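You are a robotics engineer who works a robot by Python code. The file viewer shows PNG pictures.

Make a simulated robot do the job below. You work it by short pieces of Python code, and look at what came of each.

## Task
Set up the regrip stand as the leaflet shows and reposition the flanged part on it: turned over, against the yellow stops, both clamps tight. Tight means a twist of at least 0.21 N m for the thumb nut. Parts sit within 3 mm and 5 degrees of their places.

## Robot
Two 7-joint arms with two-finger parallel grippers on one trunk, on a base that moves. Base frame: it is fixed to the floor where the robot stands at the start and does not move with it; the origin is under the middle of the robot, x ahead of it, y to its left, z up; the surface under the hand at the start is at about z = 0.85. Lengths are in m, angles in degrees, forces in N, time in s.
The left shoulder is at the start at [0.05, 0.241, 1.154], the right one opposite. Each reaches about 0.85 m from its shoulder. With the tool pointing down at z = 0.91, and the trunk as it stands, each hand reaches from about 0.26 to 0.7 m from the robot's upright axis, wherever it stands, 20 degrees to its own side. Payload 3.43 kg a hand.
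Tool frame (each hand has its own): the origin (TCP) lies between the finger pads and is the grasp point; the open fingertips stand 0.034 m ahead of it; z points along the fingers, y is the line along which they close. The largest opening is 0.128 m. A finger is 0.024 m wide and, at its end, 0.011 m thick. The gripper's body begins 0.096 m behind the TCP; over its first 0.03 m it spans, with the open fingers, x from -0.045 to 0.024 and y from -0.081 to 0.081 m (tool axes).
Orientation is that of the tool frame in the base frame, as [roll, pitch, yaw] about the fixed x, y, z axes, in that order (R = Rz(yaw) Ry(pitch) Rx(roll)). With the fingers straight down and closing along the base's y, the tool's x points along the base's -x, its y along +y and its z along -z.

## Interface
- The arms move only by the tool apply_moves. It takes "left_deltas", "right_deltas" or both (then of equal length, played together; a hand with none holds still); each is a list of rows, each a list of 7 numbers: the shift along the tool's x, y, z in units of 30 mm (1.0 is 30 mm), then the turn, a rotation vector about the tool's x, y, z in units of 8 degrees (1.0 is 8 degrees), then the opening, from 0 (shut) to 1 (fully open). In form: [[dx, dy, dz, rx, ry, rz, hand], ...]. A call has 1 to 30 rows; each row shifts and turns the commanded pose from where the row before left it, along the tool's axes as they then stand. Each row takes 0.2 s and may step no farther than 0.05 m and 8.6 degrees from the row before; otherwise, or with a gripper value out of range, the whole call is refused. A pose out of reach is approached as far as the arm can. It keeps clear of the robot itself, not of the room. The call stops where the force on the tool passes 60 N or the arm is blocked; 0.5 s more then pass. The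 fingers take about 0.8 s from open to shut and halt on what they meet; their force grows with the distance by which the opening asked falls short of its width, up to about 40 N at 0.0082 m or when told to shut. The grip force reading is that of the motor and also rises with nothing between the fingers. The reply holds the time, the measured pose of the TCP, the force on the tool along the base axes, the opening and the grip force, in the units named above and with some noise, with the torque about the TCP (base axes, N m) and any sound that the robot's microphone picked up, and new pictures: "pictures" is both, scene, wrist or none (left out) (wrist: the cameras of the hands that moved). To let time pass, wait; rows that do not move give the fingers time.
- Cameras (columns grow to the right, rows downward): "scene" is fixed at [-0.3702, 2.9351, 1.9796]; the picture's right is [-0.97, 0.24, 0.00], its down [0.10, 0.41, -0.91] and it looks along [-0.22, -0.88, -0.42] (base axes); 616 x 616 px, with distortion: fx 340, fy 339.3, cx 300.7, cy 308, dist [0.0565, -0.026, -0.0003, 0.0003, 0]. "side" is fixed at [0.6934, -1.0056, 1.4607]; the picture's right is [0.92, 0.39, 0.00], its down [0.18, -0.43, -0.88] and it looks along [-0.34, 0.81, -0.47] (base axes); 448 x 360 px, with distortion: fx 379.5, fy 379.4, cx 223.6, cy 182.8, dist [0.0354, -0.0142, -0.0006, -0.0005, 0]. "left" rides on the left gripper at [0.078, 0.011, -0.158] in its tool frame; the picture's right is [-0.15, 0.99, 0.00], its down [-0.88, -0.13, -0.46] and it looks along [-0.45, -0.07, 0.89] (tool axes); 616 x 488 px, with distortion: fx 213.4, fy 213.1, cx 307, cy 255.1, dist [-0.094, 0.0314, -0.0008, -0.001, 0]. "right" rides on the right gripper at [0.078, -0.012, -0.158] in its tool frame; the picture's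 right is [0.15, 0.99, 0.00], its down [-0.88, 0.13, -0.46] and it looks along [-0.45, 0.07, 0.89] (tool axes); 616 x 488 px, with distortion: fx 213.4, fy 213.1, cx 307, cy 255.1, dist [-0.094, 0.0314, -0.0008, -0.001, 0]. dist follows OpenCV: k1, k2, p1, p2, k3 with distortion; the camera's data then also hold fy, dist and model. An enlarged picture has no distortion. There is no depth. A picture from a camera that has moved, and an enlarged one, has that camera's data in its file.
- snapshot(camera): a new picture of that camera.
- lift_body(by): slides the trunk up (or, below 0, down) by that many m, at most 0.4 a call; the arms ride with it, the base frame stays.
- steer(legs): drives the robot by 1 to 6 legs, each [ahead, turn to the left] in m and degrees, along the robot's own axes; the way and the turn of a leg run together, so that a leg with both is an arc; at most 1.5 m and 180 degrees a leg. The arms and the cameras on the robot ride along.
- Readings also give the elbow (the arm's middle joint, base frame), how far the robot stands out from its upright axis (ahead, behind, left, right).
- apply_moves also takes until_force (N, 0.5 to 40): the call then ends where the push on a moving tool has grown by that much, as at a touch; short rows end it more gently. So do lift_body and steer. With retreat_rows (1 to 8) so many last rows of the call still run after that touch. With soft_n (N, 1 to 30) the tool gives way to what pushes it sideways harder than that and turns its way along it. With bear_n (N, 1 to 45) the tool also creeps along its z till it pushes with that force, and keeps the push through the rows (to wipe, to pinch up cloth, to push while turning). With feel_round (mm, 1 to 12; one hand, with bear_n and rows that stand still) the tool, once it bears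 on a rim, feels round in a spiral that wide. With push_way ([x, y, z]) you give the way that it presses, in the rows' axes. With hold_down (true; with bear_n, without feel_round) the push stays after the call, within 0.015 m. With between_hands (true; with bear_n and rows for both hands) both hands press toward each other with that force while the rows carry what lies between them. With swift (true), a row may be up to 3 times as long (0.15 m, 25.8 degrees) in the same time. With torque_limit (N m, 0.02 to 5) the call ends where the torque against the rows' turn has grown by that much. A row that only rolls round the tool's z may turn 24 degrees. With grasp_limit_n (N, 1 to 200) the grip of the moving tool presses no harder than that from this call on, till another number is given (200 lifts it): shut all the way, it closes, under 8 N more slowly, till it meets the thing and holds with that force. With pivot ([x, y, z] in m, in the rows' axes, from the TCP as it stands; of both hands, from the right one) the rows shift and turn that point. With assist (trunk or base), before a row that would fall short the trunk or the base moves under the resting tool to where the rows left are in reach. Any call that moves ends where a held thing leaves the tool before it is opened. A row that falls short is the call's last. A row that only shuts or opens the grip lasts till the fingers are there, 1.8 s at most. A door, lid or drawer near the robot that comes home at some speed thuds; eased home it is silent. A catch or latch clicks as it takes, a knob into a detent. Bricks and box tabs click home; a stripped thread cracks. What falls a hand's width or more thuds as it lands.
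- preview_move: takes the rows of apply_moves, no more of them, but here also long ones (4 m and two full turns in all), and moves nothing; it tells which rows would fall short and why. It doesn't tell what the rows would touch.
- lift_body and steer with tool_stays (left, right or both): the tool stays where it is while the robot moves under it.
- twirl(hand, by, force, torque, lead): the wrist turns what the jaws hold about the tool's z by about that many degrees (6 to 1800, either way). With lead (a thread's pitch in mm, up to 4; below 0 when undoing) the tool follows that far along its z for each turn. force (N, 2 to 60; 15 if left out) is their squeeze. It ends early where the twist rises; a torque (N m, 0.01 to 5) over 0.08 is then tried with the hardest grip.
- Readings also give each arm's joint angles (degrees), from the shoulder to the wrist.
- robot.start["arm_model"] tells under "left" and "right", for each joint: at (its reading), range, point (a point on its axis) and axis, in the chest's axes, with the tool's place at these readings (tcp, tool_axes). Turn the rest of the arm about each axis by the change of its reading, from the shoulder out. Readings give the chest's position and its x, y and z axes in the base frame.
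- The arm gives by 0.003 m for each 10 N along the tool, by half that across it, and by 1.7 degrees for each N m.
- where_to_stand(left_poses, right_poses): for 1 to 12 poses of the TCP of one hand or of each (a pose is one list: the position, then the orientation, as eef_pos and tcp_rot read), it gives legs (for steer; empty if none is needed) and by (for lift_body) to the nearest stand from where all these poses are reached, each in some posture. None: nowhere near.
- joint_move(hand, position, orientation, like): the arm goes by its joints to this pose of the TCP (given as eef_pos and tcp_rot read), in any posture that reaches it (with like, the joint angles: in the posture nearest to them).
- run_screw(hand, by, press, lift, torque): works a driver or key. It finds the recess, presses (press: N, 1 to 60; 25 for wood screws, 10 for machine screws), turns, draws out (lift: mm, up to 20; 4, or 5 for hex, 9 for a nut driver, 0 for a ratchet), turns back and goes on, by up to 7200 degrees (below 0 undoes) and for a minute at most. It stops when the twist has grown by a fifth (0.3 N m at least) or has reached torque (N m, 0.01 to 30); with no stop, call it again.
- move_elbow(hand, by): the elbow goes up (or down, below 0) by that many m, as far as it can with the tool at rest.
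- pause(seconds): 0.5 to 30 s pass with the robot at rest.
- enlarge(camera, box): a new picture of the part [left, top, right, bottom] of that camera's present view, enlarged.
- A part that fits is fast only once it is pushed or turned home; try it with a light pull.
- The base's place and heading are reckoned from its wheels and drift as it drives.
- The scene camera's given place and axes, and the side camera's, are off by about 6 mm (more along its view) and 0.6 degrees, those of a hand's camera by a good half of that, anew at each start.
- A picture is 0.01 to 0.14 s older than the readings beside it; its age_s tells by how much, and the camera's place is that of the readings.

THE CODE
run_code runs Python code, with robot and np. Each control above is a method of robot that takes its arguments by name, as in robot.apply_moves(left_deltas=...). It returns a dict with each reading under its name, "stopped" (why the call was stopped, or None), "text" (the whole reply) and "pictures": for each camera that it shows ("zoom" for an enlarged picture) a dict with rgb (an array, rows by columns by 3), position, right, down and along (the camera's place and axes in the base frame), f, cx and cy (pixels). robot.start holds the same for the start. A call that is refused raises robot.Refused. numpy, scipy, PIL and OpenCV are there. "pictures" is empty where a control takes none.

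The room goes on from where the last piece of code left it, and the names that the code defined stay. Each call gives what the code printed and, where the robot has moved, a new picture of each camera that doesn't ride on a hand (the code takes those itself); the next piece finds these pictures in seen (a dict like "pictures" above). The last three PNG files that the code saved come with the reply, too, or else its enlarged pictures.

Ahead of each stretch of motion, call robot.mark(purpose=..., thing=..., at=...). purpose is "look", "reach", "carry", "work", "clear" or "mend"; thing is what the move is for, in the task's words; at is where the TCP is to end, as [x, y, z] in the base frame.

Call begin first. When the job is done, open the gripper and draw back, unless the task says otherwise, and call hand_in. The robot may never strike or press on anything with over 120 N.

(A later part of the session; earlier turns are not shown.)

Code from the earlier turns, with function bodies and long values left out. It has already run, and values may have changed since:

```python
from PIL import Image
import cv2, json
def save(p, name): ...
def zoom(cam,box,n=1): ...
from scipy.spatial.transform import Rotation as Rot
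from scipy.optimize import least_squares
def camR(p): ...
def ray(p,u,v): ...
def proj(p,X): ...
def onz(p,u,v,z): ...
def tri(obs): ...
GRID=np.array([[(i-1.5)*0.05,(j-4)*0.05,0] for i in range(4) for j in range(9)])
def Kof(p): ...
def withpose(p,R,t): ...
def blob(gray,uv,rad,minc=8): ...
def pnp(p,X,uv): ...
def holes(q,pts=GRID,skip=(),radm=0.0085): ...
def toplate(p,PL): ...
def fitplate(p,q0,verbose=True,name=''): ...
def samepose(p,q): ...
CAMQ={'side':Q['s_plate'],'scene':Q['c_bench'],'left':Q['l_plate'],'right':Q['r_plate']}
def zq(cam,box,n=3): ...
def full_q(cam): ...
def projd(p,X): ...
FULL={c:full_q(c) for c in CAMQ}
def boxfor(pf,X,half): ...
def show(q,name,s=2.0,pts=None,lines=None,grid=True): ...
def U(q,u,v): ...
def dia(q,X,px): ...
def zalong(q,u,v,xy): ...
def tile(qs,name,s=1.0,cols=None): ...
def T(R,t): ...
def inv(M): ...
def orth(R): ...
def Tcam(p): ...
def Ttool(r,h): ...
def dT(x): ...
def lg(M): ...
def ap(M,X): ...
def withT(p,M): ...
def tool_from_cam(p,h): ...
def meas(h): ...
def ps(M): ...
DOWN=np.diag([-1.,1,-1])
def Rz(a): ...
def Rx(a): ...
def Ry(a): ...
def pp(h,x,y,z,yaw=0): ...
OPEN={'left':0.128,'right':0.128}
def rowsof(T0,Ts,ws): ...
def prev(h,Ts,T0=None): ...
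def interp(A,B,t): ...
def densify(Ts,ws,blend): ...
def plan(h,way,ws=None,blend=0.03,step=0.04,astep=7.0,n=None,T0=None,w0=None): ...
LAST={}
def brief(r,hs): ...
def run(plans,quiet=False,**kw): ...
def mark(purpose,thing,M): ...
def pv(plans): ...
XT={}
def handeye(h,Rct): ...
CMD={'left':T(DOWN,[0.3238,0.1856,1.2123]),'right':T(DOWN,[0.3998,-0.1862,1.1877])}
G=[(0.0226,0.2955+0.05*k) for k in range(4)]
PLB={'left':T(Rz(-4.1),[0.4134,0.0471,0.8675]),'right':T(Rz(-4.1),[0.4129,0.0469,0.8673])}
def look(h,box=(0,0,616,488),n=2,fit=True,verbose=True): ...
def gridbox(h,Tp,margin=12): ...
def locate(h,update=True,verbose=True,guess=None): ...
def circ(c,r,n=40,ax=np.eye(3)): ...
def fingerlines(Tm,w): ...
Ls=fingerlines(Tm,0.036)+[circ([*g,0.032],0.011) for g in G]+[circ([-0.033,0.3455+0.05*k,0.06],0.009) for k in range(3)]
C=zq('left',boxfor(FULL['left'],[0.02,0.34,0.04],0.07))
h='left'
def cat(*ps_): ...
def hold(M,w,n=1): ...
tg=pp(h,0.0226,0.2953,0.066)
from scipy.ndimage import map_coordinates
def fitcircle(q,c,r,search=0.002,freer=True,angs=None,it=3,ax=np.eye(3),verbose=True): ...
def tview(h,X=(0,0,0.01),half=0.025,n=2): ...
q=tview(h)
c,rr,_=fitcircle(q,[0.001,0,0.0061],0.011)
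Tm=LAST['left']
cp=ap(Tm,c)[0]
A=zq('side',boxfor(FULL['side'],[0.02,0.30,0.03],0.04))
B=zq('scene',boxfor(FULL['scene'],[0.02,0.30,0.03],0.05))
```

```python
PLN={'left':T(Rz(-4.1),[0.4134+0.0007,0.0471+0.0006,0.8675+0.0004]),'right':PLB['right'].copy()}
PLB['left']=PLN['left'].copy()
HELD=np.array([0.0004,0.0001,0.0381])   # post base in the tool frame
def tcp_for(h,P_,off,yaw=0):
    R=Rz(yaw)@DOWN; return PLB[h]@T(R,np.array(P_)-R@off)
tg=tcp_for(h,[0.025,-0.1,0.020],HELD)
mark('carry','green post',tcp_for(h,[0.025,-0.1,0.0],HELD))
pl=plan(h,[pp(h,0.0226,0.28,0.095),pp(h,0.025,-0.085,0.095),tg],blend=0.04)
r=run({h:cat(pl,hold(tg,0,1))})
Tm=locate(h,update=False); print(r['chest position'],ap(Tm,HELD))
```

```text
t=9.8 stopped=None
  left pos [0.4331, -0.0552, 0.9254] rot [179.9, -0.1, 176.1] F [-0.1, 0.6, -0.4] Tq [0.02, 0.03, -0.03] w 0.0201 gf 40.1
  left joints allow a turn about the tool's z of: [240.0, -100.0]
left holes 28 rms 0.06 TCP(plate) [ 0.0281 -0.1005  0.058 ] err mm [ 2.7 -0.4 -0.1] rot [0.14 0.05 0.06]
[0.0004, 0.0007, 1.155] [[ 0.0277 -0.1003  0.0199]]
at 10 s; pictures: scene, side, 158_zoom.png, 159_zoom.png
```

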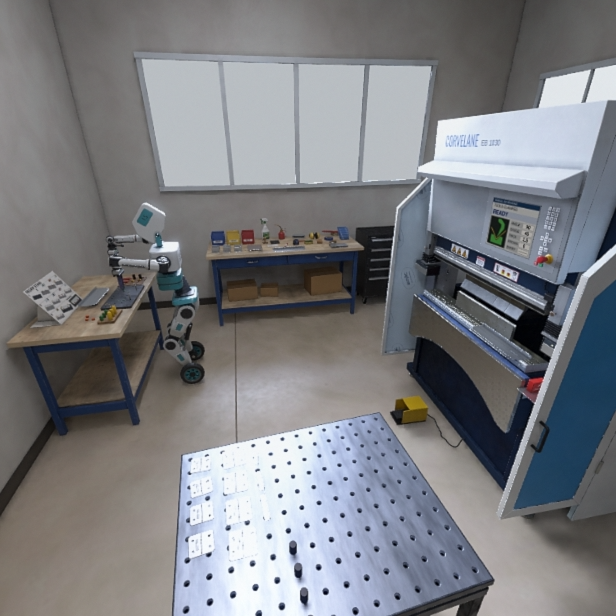

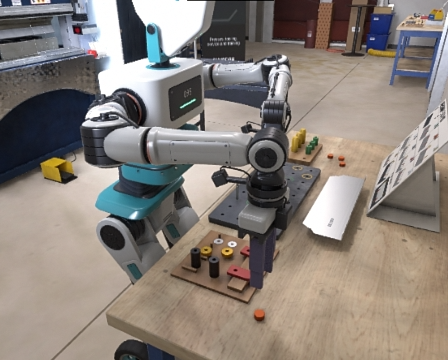

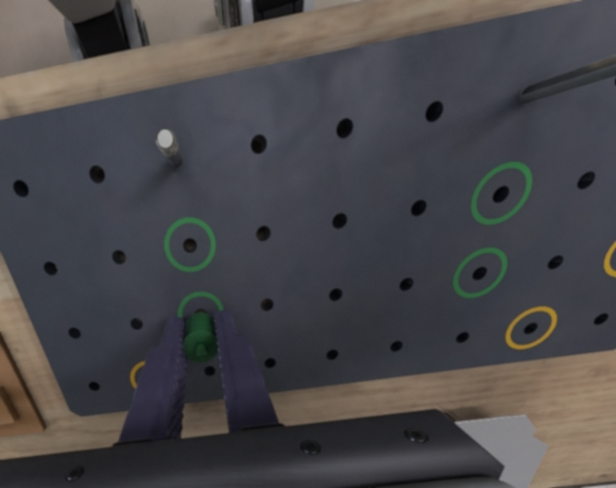

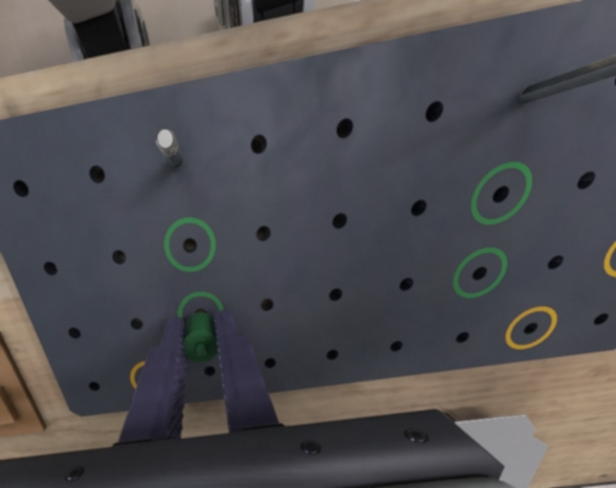

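```python
LOG=[]
def tiny(): Image.fromarray(np.zeros((8,8,3),np.uint8)).save('t.png')
def loc(h,update=True):
    c=CMD[h].copy(); Tm=locate(h,update=update)
    if Tm is not None: LOG.append((h,c,Tm,dict((k,v) for k,v in LAST['r'].items() if k not in('pictures','text'))))
    return Tm
def line(h,tg,n,w=None):
    w=OPEN[h] if w is None else w
    return ([interp(CMD[h],tg,(k+1)/n) for k in range(n)],[w]*n)
loc(h)
a=tcp_for(h,[0.025,-0.1,0.0175],HELD); b=tcp_for(h,[0.025,-0.1,-0.007],HELD)
pl=([a,a]+[interp(a,b,(k+1)/7) for k in range(7)],[0]*9)
r=run({h:pl},until_force=12)
Tm=locate(h,update=False); print(ap(Tm,HELD)); print(r['text'][:300]); tiny()
```

```text
left holes 28 rms 0.06 TCP(plate) [ 0.0281 -0.1005  0.058 ] err mm [ 2.7 -0.4 -0.1] rot [0.14 0.05 0.06]
t=11.6 stopped=stopped in row 6 (left hand): the force on the tool changed by as much as was asked; the commanded pose now lies on the row's line, as far along as the tool got
  left pos [0.4286, -0.0538, 0.9197] rot [-179.9, 0.2, 175.9] F [-1.4, 0.2, 0.3] Tq [-0.03, 0.02, -0.01] w 0.0201 gf 39.9
  left joints allow a turn about the tool's z of: [240.0, -100.0]
  stopped in row 6 (left hand): the force on the tool changed by as much as was asked; the commanded pose now lies on the row's line, as far along as the tool got
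few holes 3
Traceback (most recent call last):
  File "code26", line 15, in <module>
    Tm=locate(h,update=False); print(ap(Tm,HELD)); print(r['text'][:300]); tiny()
                                     ~~^^^^^^^^^
  File "code18", line 11, in ap
    def ap(M,X): return np.atleast_2d(X)@M[:3,:3].T+M[:3,3]
                                         ~^^^^^^^
TypeError: 'NoneType' object is not subscriptable
at 12 s; pictures: scene, side, 162_zoom.png, 164_zoom.png, 165_zoom.png
```

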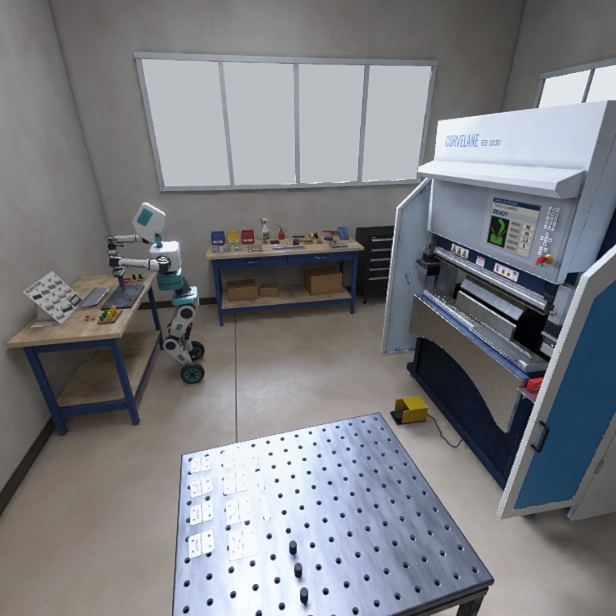

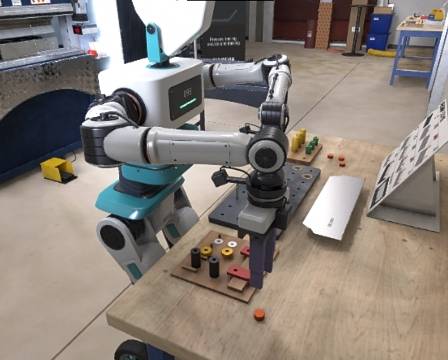

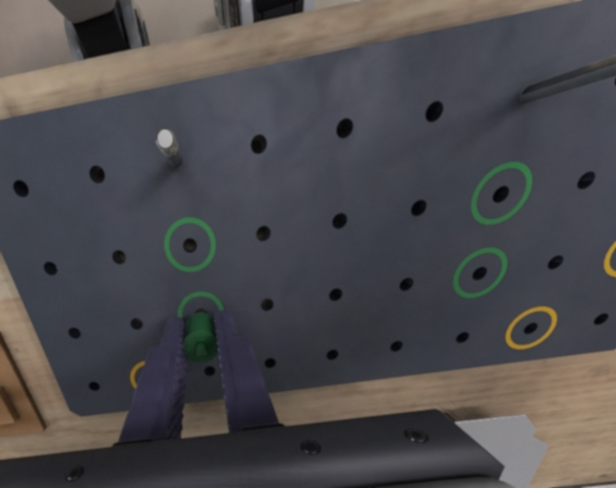

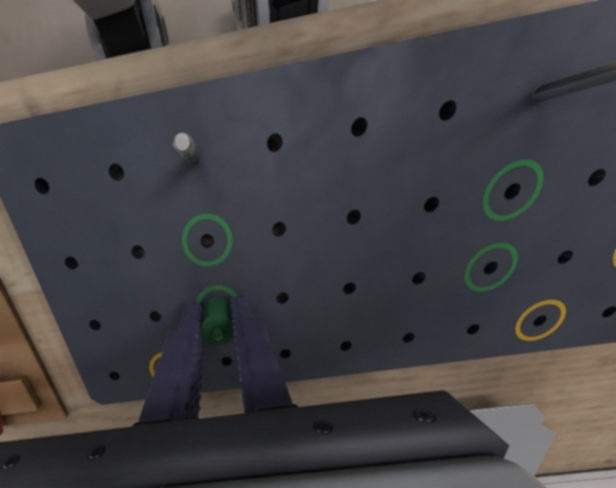

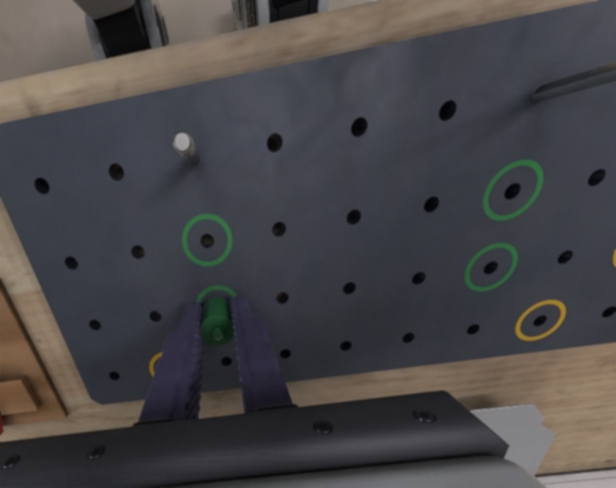

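```python
def readpose(h):
    a=Ttool(LAST['r'],h); b=meas(h); return interp(a,b,0.5)
RD={'left':T(Rz(-3.95),[0.4128,0.0475,0.8678]),'right':T(Rz(-3.95),[0.4128,0.0475,0.8678])}
Tm=locate(h,update=False,guess=inv(RD[h])@readpose(h)); print(ap(Tm,HELD),ap(Tm,HELD+[0,0,0.014]))
print(ps(inv(RD[h])@readpose(h)))
q=tview(h)
c,rr,_=fitcircle(q,[0.0004,0,0.0061],0.011)
Ti=inv(Tm)
show(q,'a.png',1.2,lines=[circ(c,rr),circ(c+[0,0,0.032],rr),ap(Ti,circ([0.025,-0.1,0],0.018))])
pb=ap(Tm,HELD)[0]
Ls=[circ(pb,0.011),circ(pb-[0,0,0.014],0.0047),circ([0.025,-0.1,0],0.005)]
A=zq('side',boxfor(FULL['side'],[0.025,-0.1,0.01],0.03)); show(A,'b.png',1.5,lines=Ls)
B=zq('scene',boxfor(FULL['scene'],[0.025,-0.1,0.01],0.04)); show(B,'c.png',1.0,lines=Ls)
```

```text
left holes 28 rms 0.06 TCP(plate) [ 0.0236 -0.0998  0.0523] err mm [-0.1  0.1 -0.1] rot [ 0.05 -0.06  0.14]
[[ 0.0234 -0.0998  0.0142]] [[ 0.0235 -0.0998  0.0002]]
[ 0.0237 -0.1     0.0523] [-179.89    0.19  179.88]
  circle [0.46 0.09 6.1 ] r 10.93 inliers 0.75
at 12 s; pictures: a.png, b.png, c.png
```

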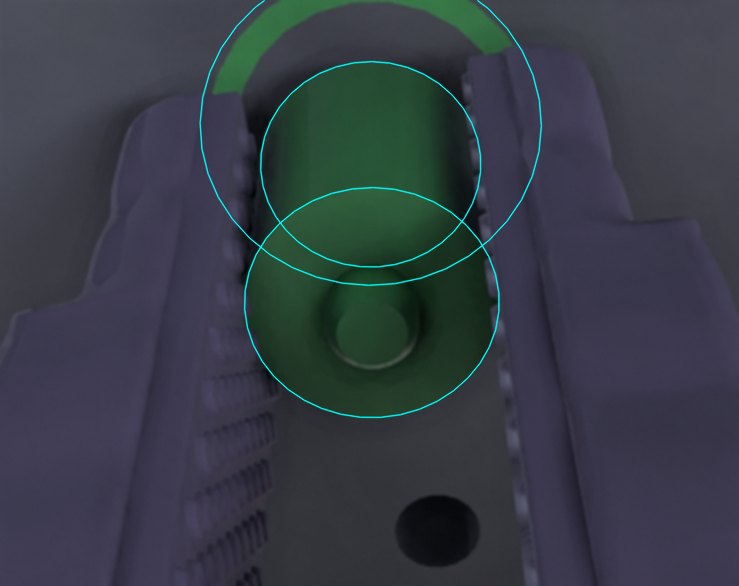

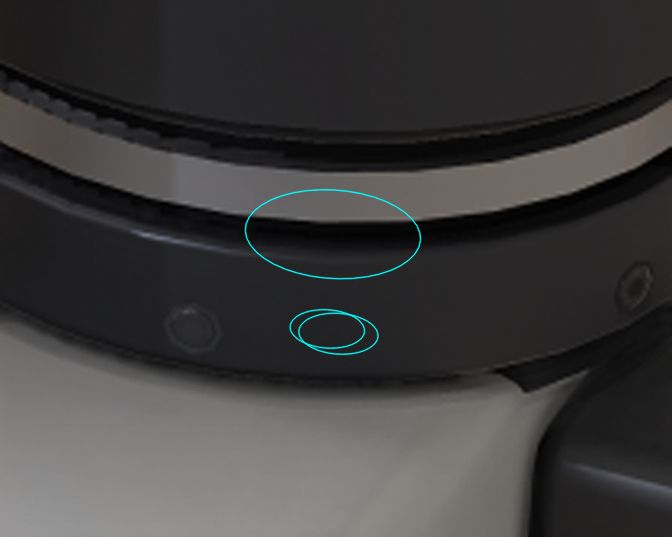

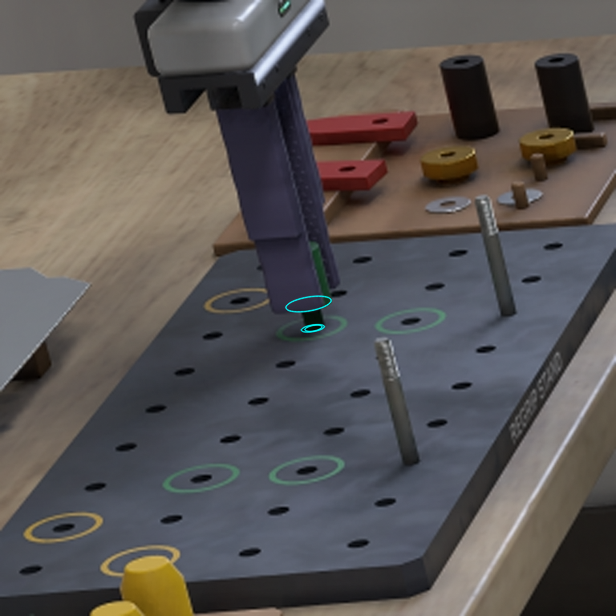

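```python
PLB[h]=PLN[h]=T(Rz(-3.95),[0.4138,0.0477,0.8679])
def sync(h,R=None,verbose=True):
    """after a stop or a felt move: take the commanded place from the measured one"""
    g=inv(RD[h])@readpose(h); Tm=locate(h,update=False,guess=g,verbose=verbose)
    if Tm is None: Tm=g
    CMD[h]=T(CMD[h][:3,:3] if R is None else R,ap(PLB[h],Tm[:3,3])[0]); LAST[h]=Tm
    return Tm
sync(h,verbose=False)
tg=CMD[h].copy(); tg[:3,3]+=PLB[h][:3,:3]@np.array([0.0012,-0.0002,0.0003])
r=run({h:hold(tg,0,1)},quiet=True)
Tm=locate(h,update=False,guess=inv(RD[h])@readpose(h)); print(ap(Tm,HELD))
mark('work','green post',tcp_for(h,[0.025,-0.1,0.0],HELD))
r=run({h:hold(tg,0,2)},bear_n=20,feel_round=3)
Tm=sync(h); print(ap(Tm,HELD)); tiny()
```

```text
left holes 28 rms 0.07 TCP(plate) [ 0.0246 -0.0994  0.0521] err mm [-0.4  0.9  0.2] rot [ 0.04 -0.11  0.13]
[[ 0.0243 -0.0993  0.014 ]]
t=21.4 stopped=stopped in row 2 (left hand): it sank and bears again, or is held from two sides; the commanded pose is now the measured one
  left pos [0.4314, -0.0544, 0.9054] rot [-179.7, -2.0, 176.2] F [-1.5, -0.2, 0.4] Tq [0.02, 0.04, -0.02] w 0.0201 gf 40.2
  left_mean force: [0.55, -0.11, 6.96]
  right_mean force: [0.04, 0.01, 0.13]
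  left joints allow a turn about the tool's z of: [240.0, -100.0]
  the left tool went since the first touch: [0.0018, -0.0001, 0.0003]
  stopped in row 2 (left hand): it sank and bears again, or is held from two sides; the commanded pose is now the measured one
left holes 26 rms 0.07 TCP(plate) [ 0.0271 -0.0997  0.0385] err mm [ 0.8  0.5 -0.3] rot [ 0.   -0.05  0.15]
[[ 0.0254 -0.0997  0.0004]]
at 21 s; pictures: scene, side, t.png
```

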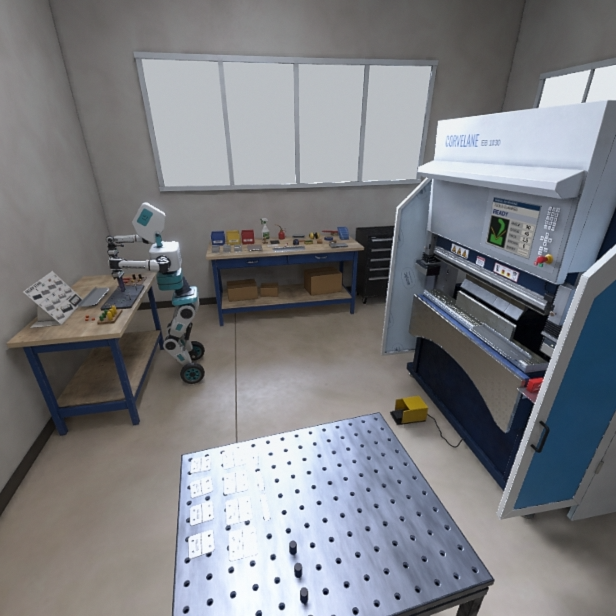

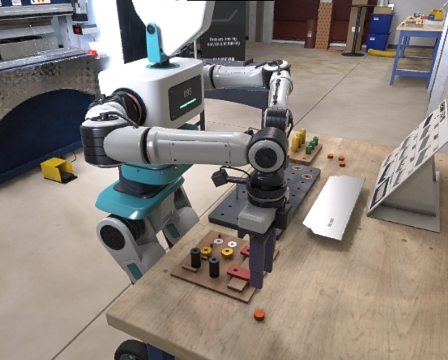

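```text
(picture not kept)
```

```python
def syncR(h,verbose=True):
    g=inv(RD[h])@readpose(h); Tm=locate(h,update=False,guess=g,verbose=verbose)
    if Tm is None: Tm=g
    CMD[h]=T(RD[h][:3,:3]@interp(g,Tm,0.5)[:3,:3],ap(PLB[h],Tm[:3,3])[0]); LAST[h]=Tm
    return Tm
Tm=syncR(h,False)
def up(M,dz): M=M.copy(); M[2,3]+=dz; return M
r=run({h:cat(line(h,up(CMD[h],0.003),3),hold(up(CMD[h],0.003),0,2))},until_force=4)
Tm=locate(h,update=False,guess=inv(RD[h])@readpose(h)); print(ap(Tm,HELD))
B=zq('scene',boxfor(FULL['scene'],[0.025,-0.1,0.01],0.04)); 
q=tview(h); tile([B,q],'a.png')
```

```text
t=22.5 stopped=None
  left pos [0.4319, -0.0524, 0.9073] rot [-179.6, -2.2, 176.3] F [-2.4, 0.2, -2.0] Tq [0.01, 0.11, 0.02] w 0.0201 gf 40.5
  left_mean force: [-2.2, 0.93, -0.83]
  right_mean force: [0.13, -0.02, 0.29]
  left joints allow a turn about the tool's z of: [240.0, -100.0]
left holes 26 rms 0.06 TCP(plate) [ 0.0273 -0.0997  0.0403] err mm [ 0.8 -0.7  0.1] rot [ 0.11 -0.11  0.08]
[[ 0.0256 -0.0998  0.0023]]
at 23 s; pictures: scene, side, a.png
```

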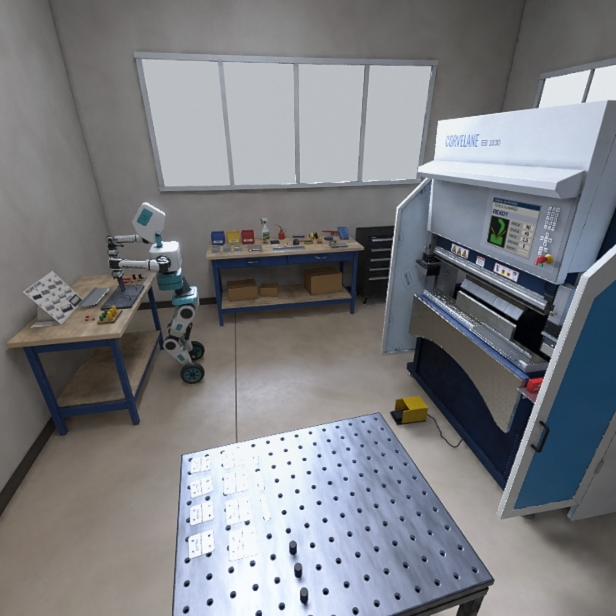

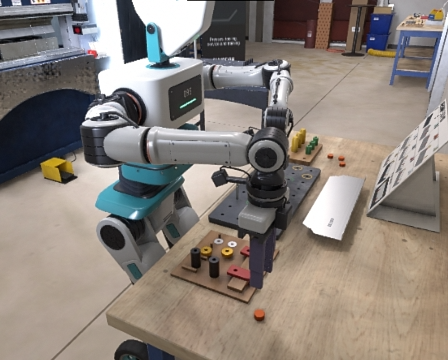

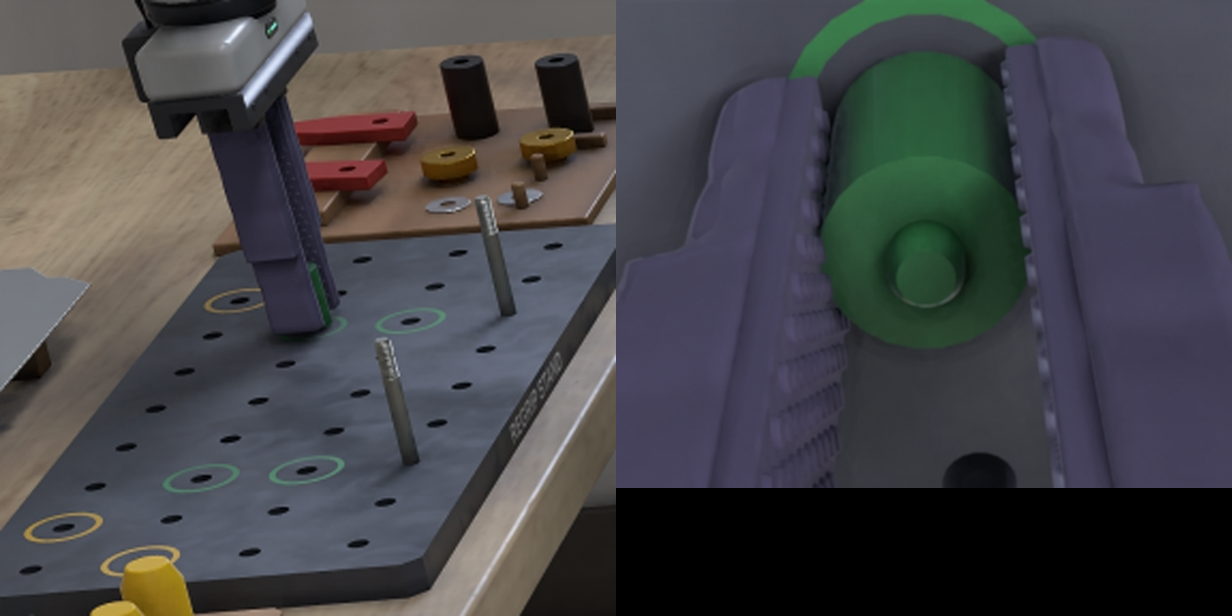

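```python
tg=tcp_for(h,[0.025,-0.1,0.001],HELD)
r=run({h:cat(line(h,tg,2),hold(tg,0,1))},quiet=True)
Tm=locate(h,update=False,guess=inv(RD[h])@readpose(h)); print(ap(Tm,HELD),ps(Tm),r['left_force'])
r=run({h:line(h,up(CMD[h],-0.014),6)},until_force=28)
print(r['text'][-400:])
Tm=sync(h); print(ap(Tm,HELD),ps(Tm))
r=run({h:cat(line(h,up(CMD[h],0.003),3),hold(up(CMD[h],0.003),0,2))},until_force=5)
Tm=locate(h,update=False,guess=inv(RD[h])@readpose(h)); print(ap(Tm,HELD)); tiny()
```

```text
left holes 26 rms 0.06 TCP(plate) [ 0.0259 -0.0998  0.0396] err mm [-0.3  0.5  0.5] rot [-0.06 -0.02  0.42]
[[ 0.0254 -0.0998  0.0015]] [ 0.0259 -0.0998  0.0396] [-179.92   -0.14 -179.8 ] [-3.4, 0.8, 0.1]
t=25.4 stopped=stopped in row 6 (left hand): the force on the tool changed by as much as was asked; the commanded pose now lies on the row's line, as far along as the tool got
  left pos [0.4321, -0.0534, 0.9048] rot [179.8, -0.2, 175.9] F [-3.6, 0.7, 2.5] Tq [0.02, 0.17, 0.03] w 0.0201 gf 39.6
  left joints allow a turn about the tool's z of: [240.0, -100.0]
  stopped in row 6 (left hand): the force on the tool changed by as much as was asked; the commanded pose now lies on the row's line, as far along as the tool got
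down, up): [-0.327, 0.074]
robot x, y, heading: [-0.0005, -0.002, -0.1]
stands out: [0.582, 0.28, 0.296, 0.547]
chest position: [-0.0009, -0.0004, 1.1556]
chest axes: [[1.0, -0.0001, 0.0004], [0.0001, 1.0, -0.0001], [-0.0004, 0.0001, 1.0]]
stopped in row 6 (left hand): the force on the tool changed by as much as was asked; the commanded pose now lies on the row's line, as far along as the tool got
left holes 26 rms 0.08 TCP(plate) [ 0.0258 -0.1     0.0383] err mm [-0.5 -0.1  0.4] rot [-0.02 -0.16  0.08]
[[ 0.0254 -0.0998  0.0002]] [ 0.0258 -0.1     0.0383] [179.89   0.07 179.85]
t=26.6 stopped=None
  left pos [0.4301, -0.054, 0.9077] rot [180.0, 0.1, 175.8] F [-0.9, -0.5, -0.1] Tq [-0.04, 0.02, 0.0] w 0.0201 gf 40.4
  left_mean force: [-0.66, -0.39, -0.59]
  right_mean force: [0.13, -0.08, 0.37]
  left joints allow a turn about the tool's z of: [240.0, -100.0]
left holes 28 rms 0.06 TCP(plate) [ 0.0256 -0.0997  0.0403] err mm [0.7 0.  0.4] rot [ 0.05 -0.07  0.11]
[[ 0.0253 -0.0995  0.0022]]
at 27 s; pictures: scene, side, t.png
```

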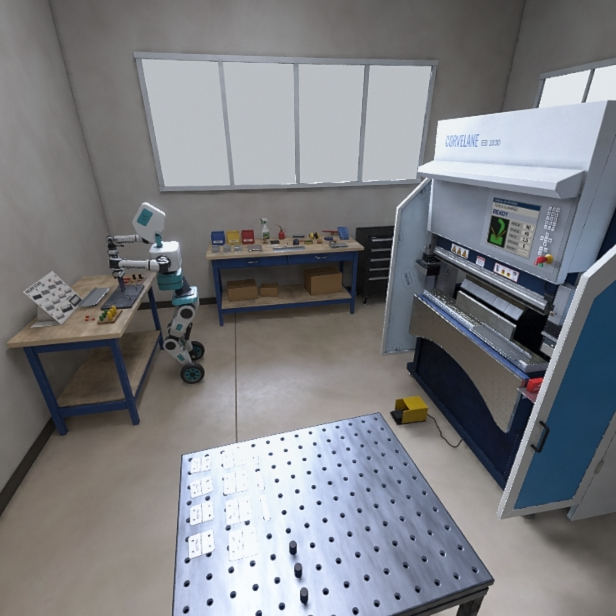

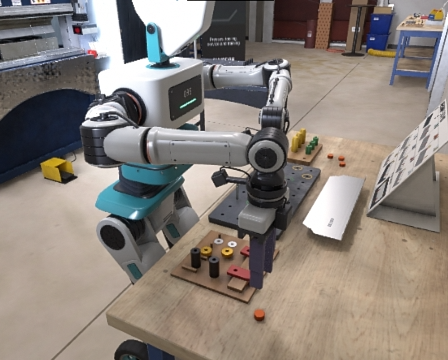

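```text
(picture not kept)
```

```python
def here(h,verbose=False):
    g=inv(RD[h])@readpose(h); Tm=locate(h,update=False,guess=g,verbose=verbose)
    if Tm is None: Tm=g
    LAST[h]=Tm; return Tm
def err(h,Tm=None):
    Tm=here(h) if Tm is None else Tm; Tp=inv(PLB[h])@CMD[h]
    e=(Tm[:3,3]-Tp[:3,3]); a=np.degrees(Rot.from_matrix(Tm[:3,:3]@Tp[:3,:3].T).as_rotvec())
    print('  TCP',np.round(Tm[:3,3]*1000,1),'err',np.round(e*1000,1),'rot',np.round(a,2)); return Tm
def soft_end(pl,k=2):
    """split the last step so that the hand eases in"""
    Ts,ws=pl
    if len(Ts)<2: return pl
    return (Ts[:-1]+[interp(Ts[-2],Ts[-1],0.75),Ts[-1]],ws+[ws[-1]])
dn=up(CMD[h],-0.003)
mark('clear','green post',pp(h,0.025,-0.1,0.09))
r=run({h:([dn,dn,dn],[0,0,0.036])},quiet=True); print(r['left_grip_width'],r['left_force'])
tg=pp(h,*G[1],0.041)
mark('reach','green post',tg)
pl=soft_end(plan(h,[pp(h,0.025,-0.1,0.11),pp(h,*G[1],0.12),pp(h,*G[1],0.078)],ws=0.036,blend=[0.03,0.03]))
r=run({h:pl}); Tm=err(h); tiny()
```

```text
0.0363 [0.3, -0.2, -0.3]
t=31.3 stopped=None
  left pos [0.4592, 0.3907, 0.9415] rot [-179.9, 0.3, 176.0] F [0.1, 0.5, -0.2] Tq [0.03, 0.03, -0.01] w 0.0363 gf 0.0
  left joints allow a turn about the tool's z of: [190.0, -140.0]
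  TCP [ 22.1 345.7  74.9] err [-0.5  0.2 -3.1] rot [-0.03 -0.37  0.09]
at 31 s; pictures: scene, side, t.png
```

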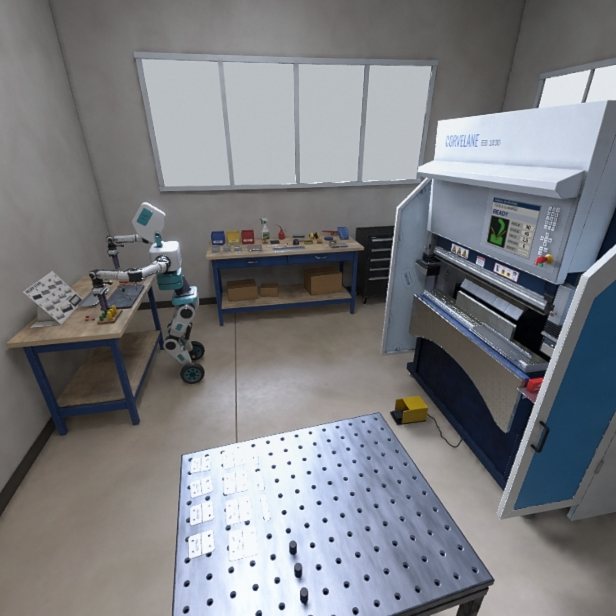

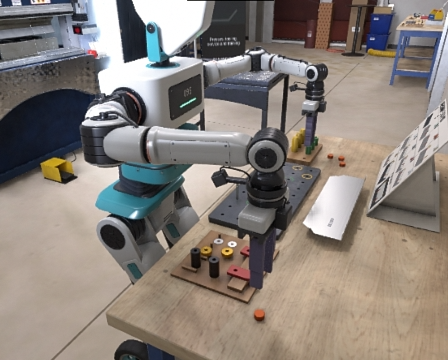

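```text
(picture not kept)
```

```python
def adopt(h,Tm,kp=(0.5,0.5,0.6),kr=0.8):
    Tp=inv(PLB[h])@CMD[h]
    p=Tp[:3,3]+np.array(kp)*(Tm[:3,3]-Tp[:3,3]); R=interp(Tp,Tm,kr)[:3,:3]
    CMD[h]=PLB[h]@T(R,p)
def grip(h,tg,thing,step=0.02,n_close=1,**kw):
    mark('reach',thing,tg)
    r=run({h:cat(soft_end(plan(h,[tg],step=step)),hold(tg,0.0,n_close))},quiet=True,**kw)
    print('  grip w %.4f gf %.1f F'%(r[h+'_grip_width'],r[h+'_finger_force']),r[h+'_force'],r['stopped']); return r
adopt(h,Tm)
grip(h,pp(h,G[1][0],0.3453,0.042),'green post')
Tm=err(h)
zt=Tm[2,3]
q=tview(h); c,rr,inl=fitcircle(q,[0.0,0,zt-0.032],0.011)
HELD=np.array([c[0],c[1],zt]); print(HELD)
assert inl>0.5 and LAST['r']['left_grip_width']>0.018
dest=[-0.025,-0.1]
tg=tcp_for(h,[*dest,0.021],HELD)
mark('carry','green post',tcp_for(h,[*dest,0.0],HELD))
pl=soft_end(plan(h,[pp(h,G[1][0],0.3453,0.115),pp(h,dest[0],dest[1]+0.01,0.105),tg],blend=[0.04,0.03]))
r=run({h:pl},quiet=True); Tm=err(h); print(ap(Tm,HELD+[0,0,0.014])); tiny()
```

```text
grip w 0.0203 gf 40.0 F [0.5, -0.5, -0.1] None
  TCP [ 22.6 345.3  42.3] err [-0.  -0.   0.3] rot [0.04 0.01 0.1 ]
  circle [-0.58  0.05 10.31] r 10.92 inliers 0.81
[-0.0006  0.0001  0.0423]
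  TCP [ -27.6 -101.9   63.8] err [-2.  -1.8  0.5] rot [ 0.05 -0.05  0.15]
[[-0.0269 -0.1018  0.0075]]
at 37 s; pictures: scene, side, t.png
```

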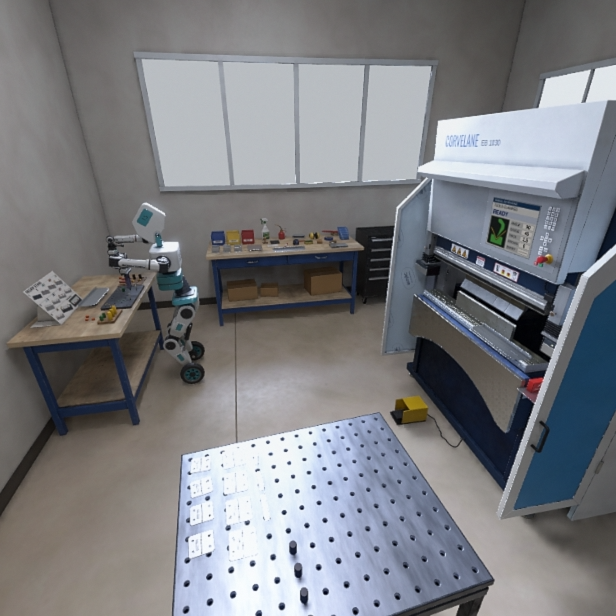

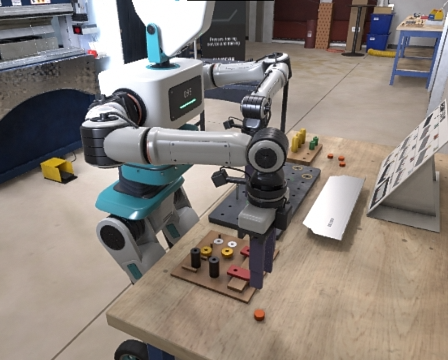

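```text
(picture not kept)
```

```python
adopt(h,Tm,kp=(0.6,0.6,0.5),kr=0.3)
tg=tcp_for(h,[*dest,0.0165],HELD)
r=run({h:line(h,tg,2)},quiet=True); Tm=err(h); print(ap(Tm,HELD+[0,0,0.014])); tiny()
```

```text
TCP [ -25.8 -100.8   59.8] err [-0.2 -0.7  1. ] rot [0.05 0.01 0.13]
[[-0.0252 -0.1007  0.0035]]
at 38 s; pictures: scene, side, t.png
```

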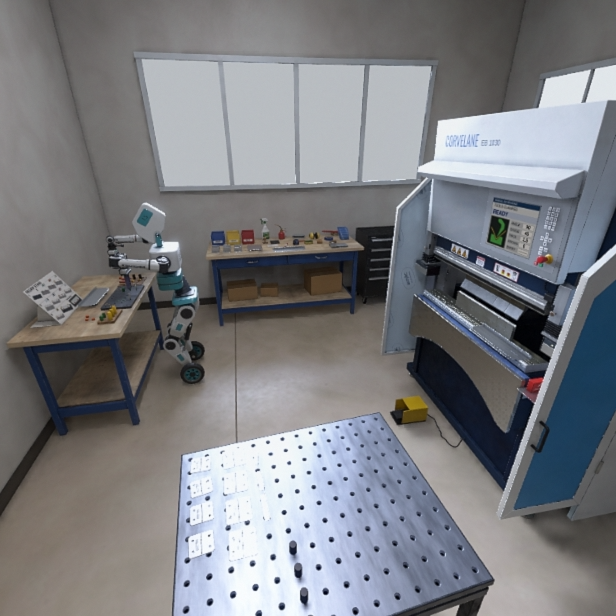

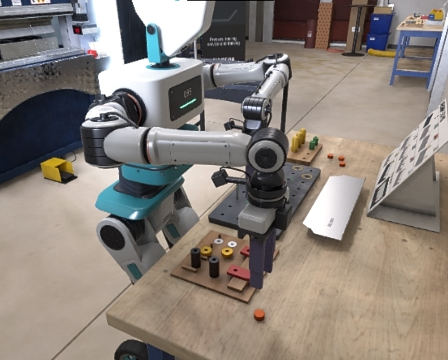

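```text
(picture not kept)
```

```python
def push(h,Ts,force,w=None,**kw):
    """guarded rows; afterwards the commanded pose lies on the last line, as far as the tool got"""
    w=OPEN[h] if w is None else w; start=CMD[h].copy()
    r=run({h:(Ts,[w]*len(Ts))},quiet=True,until_force=force,**kw)
    Tm=here(h)
    if r['stopped']:
        a=(Ts[-2] if len(Ts)>1 else start)[:3,3]; b=Ts[-1][:3,3]; d=(b-a)/np.linalg.norm(b-a); p=ap(PLB[h],Tm[:3,3])[0]
        CMD[h]=T(Ts[-1][:3,:3],b+d*((p-b)@d))
    print('  push:',(r['stopped'] or 'ran out')[:70],'F',r[h+'_force'],'TCP',np.round(Tm[:3,3]*1000,1),{k:r[k] for k in r if 'sound' in k or 'heard' in k})
    return r,Tm
def downrows(a,b,n): return [interp(a,b,k/n) for k in range(n+1)]
adopt(h,Tm,kp=(0.6,0.6,0.5),kr=0.3)
mark('work','green post',tcp_for(h,[*dest,0.0],HELD))
r,Tm=push(h,downrows(tcp_for(h,[*dest,0.0155],HELD),tcp_for(h,[*dest,-0.014],HELD),6),22)
print(ap(Tm,HELD))
if ap(Tm,HELD)[0,2]<0.002:
    r=run({h:cat(line(h,up(CMD[h],0.003),2),hold(up(CMD[h],0.003),0,2))},until_force=5)
    Tm=err(h)
tiny()
```

```text
push: stopped in row 7 (left hand): the force on the tool changed by as much F [-3.0, 1.9, 3.9] TCP [ -25.  -100.    42.4] {}
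[[-0.0245 -0.0999  0.0001]]
t=40.8 stopped=None
  left pos [0.3802, -0.0502, 0.9098] rot [179.9, -0.3, 176.0] F [-2.1, 0.5, -1.2] Tq [0.0, 0.11, 0.0] w 0.0203 gf 39.7
  left_mean force: [-2.49, 0.35, -1.44]
  right_mean force: [-0.11, -0.12, 0.28]
  left joints allow a turn about the tool's z of: [250.0, -90.0]
  TCP [ -25. -100.   43.] err [ 0.6  0.  -2.5] rot [0.12 0.2  0.11]
at 41 s; pictures: scene, side, t.png
```

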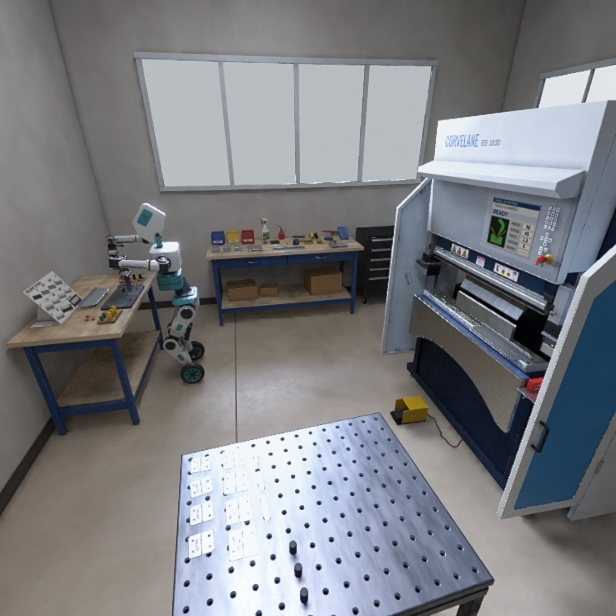

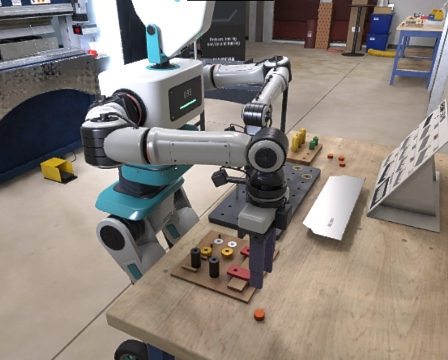

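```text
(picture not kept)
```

```python
def push(h,Ts,force,w=None,**kw):
    w=OPEN[h] if w is None else w; start=CMD[h].copy()
    r=run({h:(Ts,[w]*len(Ts))},quiet=True,until_force=force,**kw)
    Tm=here(h)
    if r['stopped']:
        a=(Ts[-2] if len(Ts)>1 else start)[:3,3]; b=Ts[-1][:3,3]; d=(b-a)/np.linalg.norm(b-a); p=ap(PLB[h],Tm[:3,3])[0]
        p=p-np.array(r[h+'_force'])*0.0003
        CMD[h]=T(Ts[-1][:3,:3],b+d*((p-b)@d))
    print('  push:',(r['stopped'] or 'ran out')[:60],'F',r[h+'_force'],'TCP',np.round(Tm[:3,3]*1000,1),{k:r[k] for k in r if 'sound' in k or 'heard' in k})
    return r,Tm
def approach(h,way,ws,blend,final,slow=0.02):
    """one flowing path whose last straight stretch is slower"""
    A_=plan(h,way+[final],ws=list(ws)+[ws[-1]],blend=blend)
    Ts,W=A_; out=[];wo=[];prevT=CMD[h]
    for M,w in zip(Ts,W):
        dist=np.linalg.norm(M[:3,3]-final[:3,3]); st=np.linalg.norm(M[:3,3]-prevT[:3,3])
        k=int(np.ceil(st/slow)) if dist<0.03 else 1
        for i in range(max(k,1)): out.append(interp(prevT,M,(i+1)/max(k,1))); wo.append(w)
        prevT=M
    return soft_end((out,wo))
def close_on(h,tg,thing,n=1,**kw):
    Tm=err(h); adopt(h,Tm,kp=(0.6,0.6,0.5),kr=0.4)
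    r=run({h:hold(tg,0.0,n)},quiet=True,**kw)
    print('  grip w %.4f gf %.1f F'%(r[h+'_grip_width'],r[h+'_finger_force']),r[h+'_force'],r['stopped']); return r
def aim(h,dest,HELD,z,yaw=0,tol=0.0008,tip=0.0):
    for k in range(3):
        Tm=here(h); p=ap(Tm,HELD+[0,0,tip])[0]; e=p[:2]-np.array(dest); print('  aim err mm',np.round(e*1000,1),'tip z %.1f'%(p[2]*1000))
        adopt(h,Tm,kp=(0.65,0.65,0.5),kr=0.3)
        if np.linalg.norm(e)<tol: return True
        if k==2: return np.linalg.norm(e)<1.3*tol
        run({h:line(h,tcp_for(h,[*dest,z],HELD,yaw),2 if k==0 else 1)},quiet=True)
def release(h,thing,w,rise=0.05,dz=0.0):
    mark('clear',thing,up(CMD[h],rise)); r=run({h:hold(up(CMD[h],dz),w,1)},quiet=True); print('  open %.4f'%r[h+'_grip_width'],r[h+'_force'])
def peg(h,src,dest,thing,top,rtop,zg,zc,wo=0.036,zleave=0.11):
    tg=pp(h,*src,zg); mark('reach',thing,tg)
    Tp=inv(PLB[h])@CMD[h]
    run({h:approach(h,[pp(h,Tp[0,3],Tp[1,3],zleave),pp(h,*src,zc)],[wo,wo],[0.03,0.03],tg)},quiet=True)
    r=close_on(h,tg,thing); Tm=here(h); zt=Tm[2,3]
    q=tview(h,(0,0,zt-top)); c,rr,inl=fitcircle(q,[0.0,0,zt-top],rtop)
    HELD=np.array([c[0],c[1],zt]); LAST['HELD']=HELD; show(q,'t.png',0.6,lines=[circ(c,rr)])
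    assert inl>0.45 and r[h+'_grip_width']>0.018 and abs(rr-rtop)<0.0006
    mark('carry',thing,tcp_for(h,[*dest,0.0],HELD))
    run({h:approach(h,[pp(h,*src,zc),pp(h,dest[0],dest[1],zc-0.005)],[0,0],[0.035,0.035],tcp_for(h,[*dest,0.021],HELD))},quiet=True)
    assert aim(h,dest,HELD,0.0165,tip=0.014)
    mark('work',thing,tcp_for(h,[*dest,0.0],HELD))
    r,Tm=push(h,downrows(tcp_for(h,[*dest,0.0155],HELD),tcp_for(h,[*dest,-0.014],HELD),6),15)
    b=ap(Tm,HELD)[0]; print('  base',np.round(b*1000,1))
    assert b[2]<0.0012
    release(h,thing,wo)
CMD[h]=up(CMD[h],-0.0012)
release(h,'green post',0.036,dz=-0.001)
peg(h,(0.0226,0.3953),(0.025,0.1),'green post',0.032,0.011,0.042,0.115)
```

```text
open 0.0365 [0.1, 0.7, -0.2]
  TCP [ 22.6 395.7  41. ] err [ 0.   0.4 -1. ] rot [-0.05  0.05  0.04]
  grip w 0.0204 gf 39.9 F [-0.8, 0.4, 0.0] None
  circle [0.19 0.04 9.55] r 10.94 inliers 0.78
  aim err mm [-0.4  0.3] tip z 5.7
  push: stopped in row 7 (left hand): the force on the tool changed  F [-0.4, 0.5, -0.1] TCP [ 25.6 100.1  41.4] {}
  base [ 25.4 100.1  -0.2]
  open 0.0365 [-0.7, -0.4, 0.5]
at 53 s; pictures: scene, side, t.png
```

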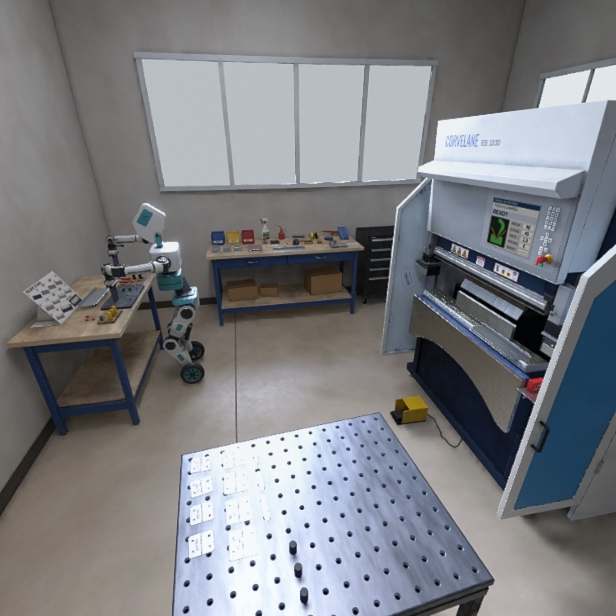

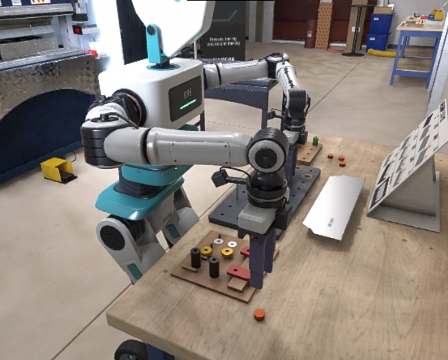

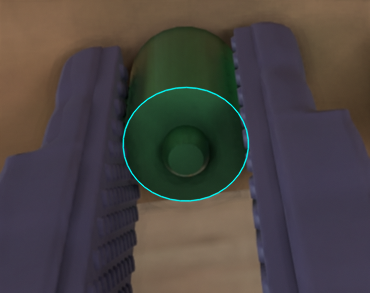

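```python
peg(h,(0.0226,0.4453),(-0.025,0.1),'green post',0.032,0.011,0.042,0.115)
```

```text
TCP [ 22.8 443.8  39.1] err [ 0.2 -1.5 -2.9] rot [0.01 0.1  0.01]
  grip w 0.0205 gf 39.5 F [0.2, 1.1, -0.4] None
  circle [-0.47 -0.1   9.27] r 10.94 inliers 0.75
  aim err mm [-0.4  1. ] tip z 7.1
  aim err mm [ 1.2 -0.1] tip z 3.3
  aim err mm [0.2 0.1] tip z 3.0
  push: stopped in row 7 (left hand): the force on the tool changed  F [0.7, 1.5, 0.7] TCP [-25.5  99.8  41.2] {}
  base [-24.8  99.8  -0. ]
  open 0.0363 [-0.2, -0.5, 0.0]
at 64 s; pictures: scene, side, t.png
```

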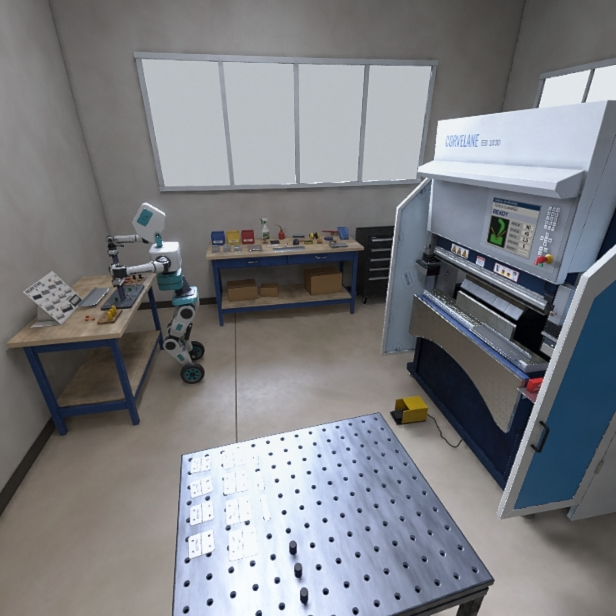

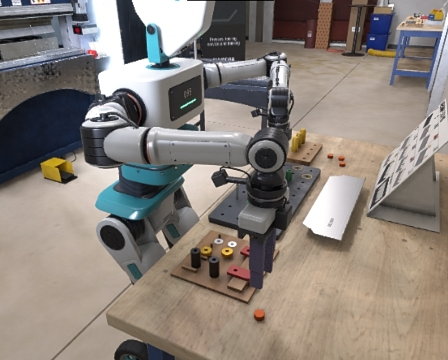

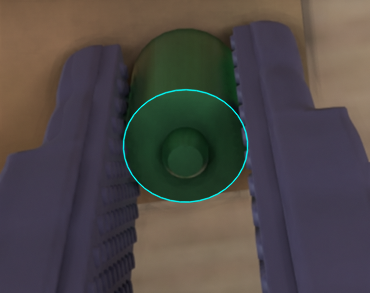

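```python
Tm=here(h)
POST={}
qs=[]
for d in [(-0.025,0.1),(0.025,0.1),(-0.025,-0.1),(0.025,-0.1)]:
    q=zq(h,boxfor(FULL[h],[*d,0.032],0.025),2); c,rr,inl=fitcircle(q,[*d,0.032],0.011,search=0.0015); POST[d]=c[:2]; qs.append(q)
tile(qs,'a.png',0.5)
CAPS=[(0.1595,0.3281),(0.1443,0.382),(0.102,0.3838)]
tg=pp(h,*CAPS[0],0.024); mark('reach','orange cap',tg)
Tp=inv(PLB[h])@CMD[h]
run({h:approach(h,[pp(h,Tp[0,3],Tp[1,3],0.11),pp(h,*CAPS[0],0.10)],[0.036,0.038],[0.03,0.035],tg)},quiet=True)
Tm=err(h)
q=zq(h,boxfor(FULL[h],[*CAPS[0],-0.007],0.03),2); c,rr,inl=fitcircle(q,[*CAPS[0],-0.007],0.0105); show(q,'b.png',1.2,lines=[circ(c,rr),circ([c[0],c[1],-0.018],0.011)])
A=zq('side',boxfor(FULL['side'],[*CAPS[0],-0.005],0.035)); show(A,'c.png',1.5,lines=fingerlines(Tm,0.038)+[circ([c[0],c[1],-0.018],0.011),circ(c,rr)])
```

```text
circle [-24.87 100.12  32.  ] r 10.96 inliers 0.97
  circle [ 25.51 100.15  32.  ] r 10.97 inliers 0.93
  circle [-24.58 -99.97  32.  ] r 10.97 inliers 0.96
  circle [ 25.45 -99.84  32.  ] r 10.95 inliers 0.94
few holes 5
  TCP [161.2 326.4  24.1] err [ 1.7 -1.7  0.1] rot [ 0.08 -0.06 -0.23]
  circle [159.06 328.22  -7.  ] r 9.73 inliers 0.42
at 68 s; pictures: scene, side, a.png, b.png, c.png
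```

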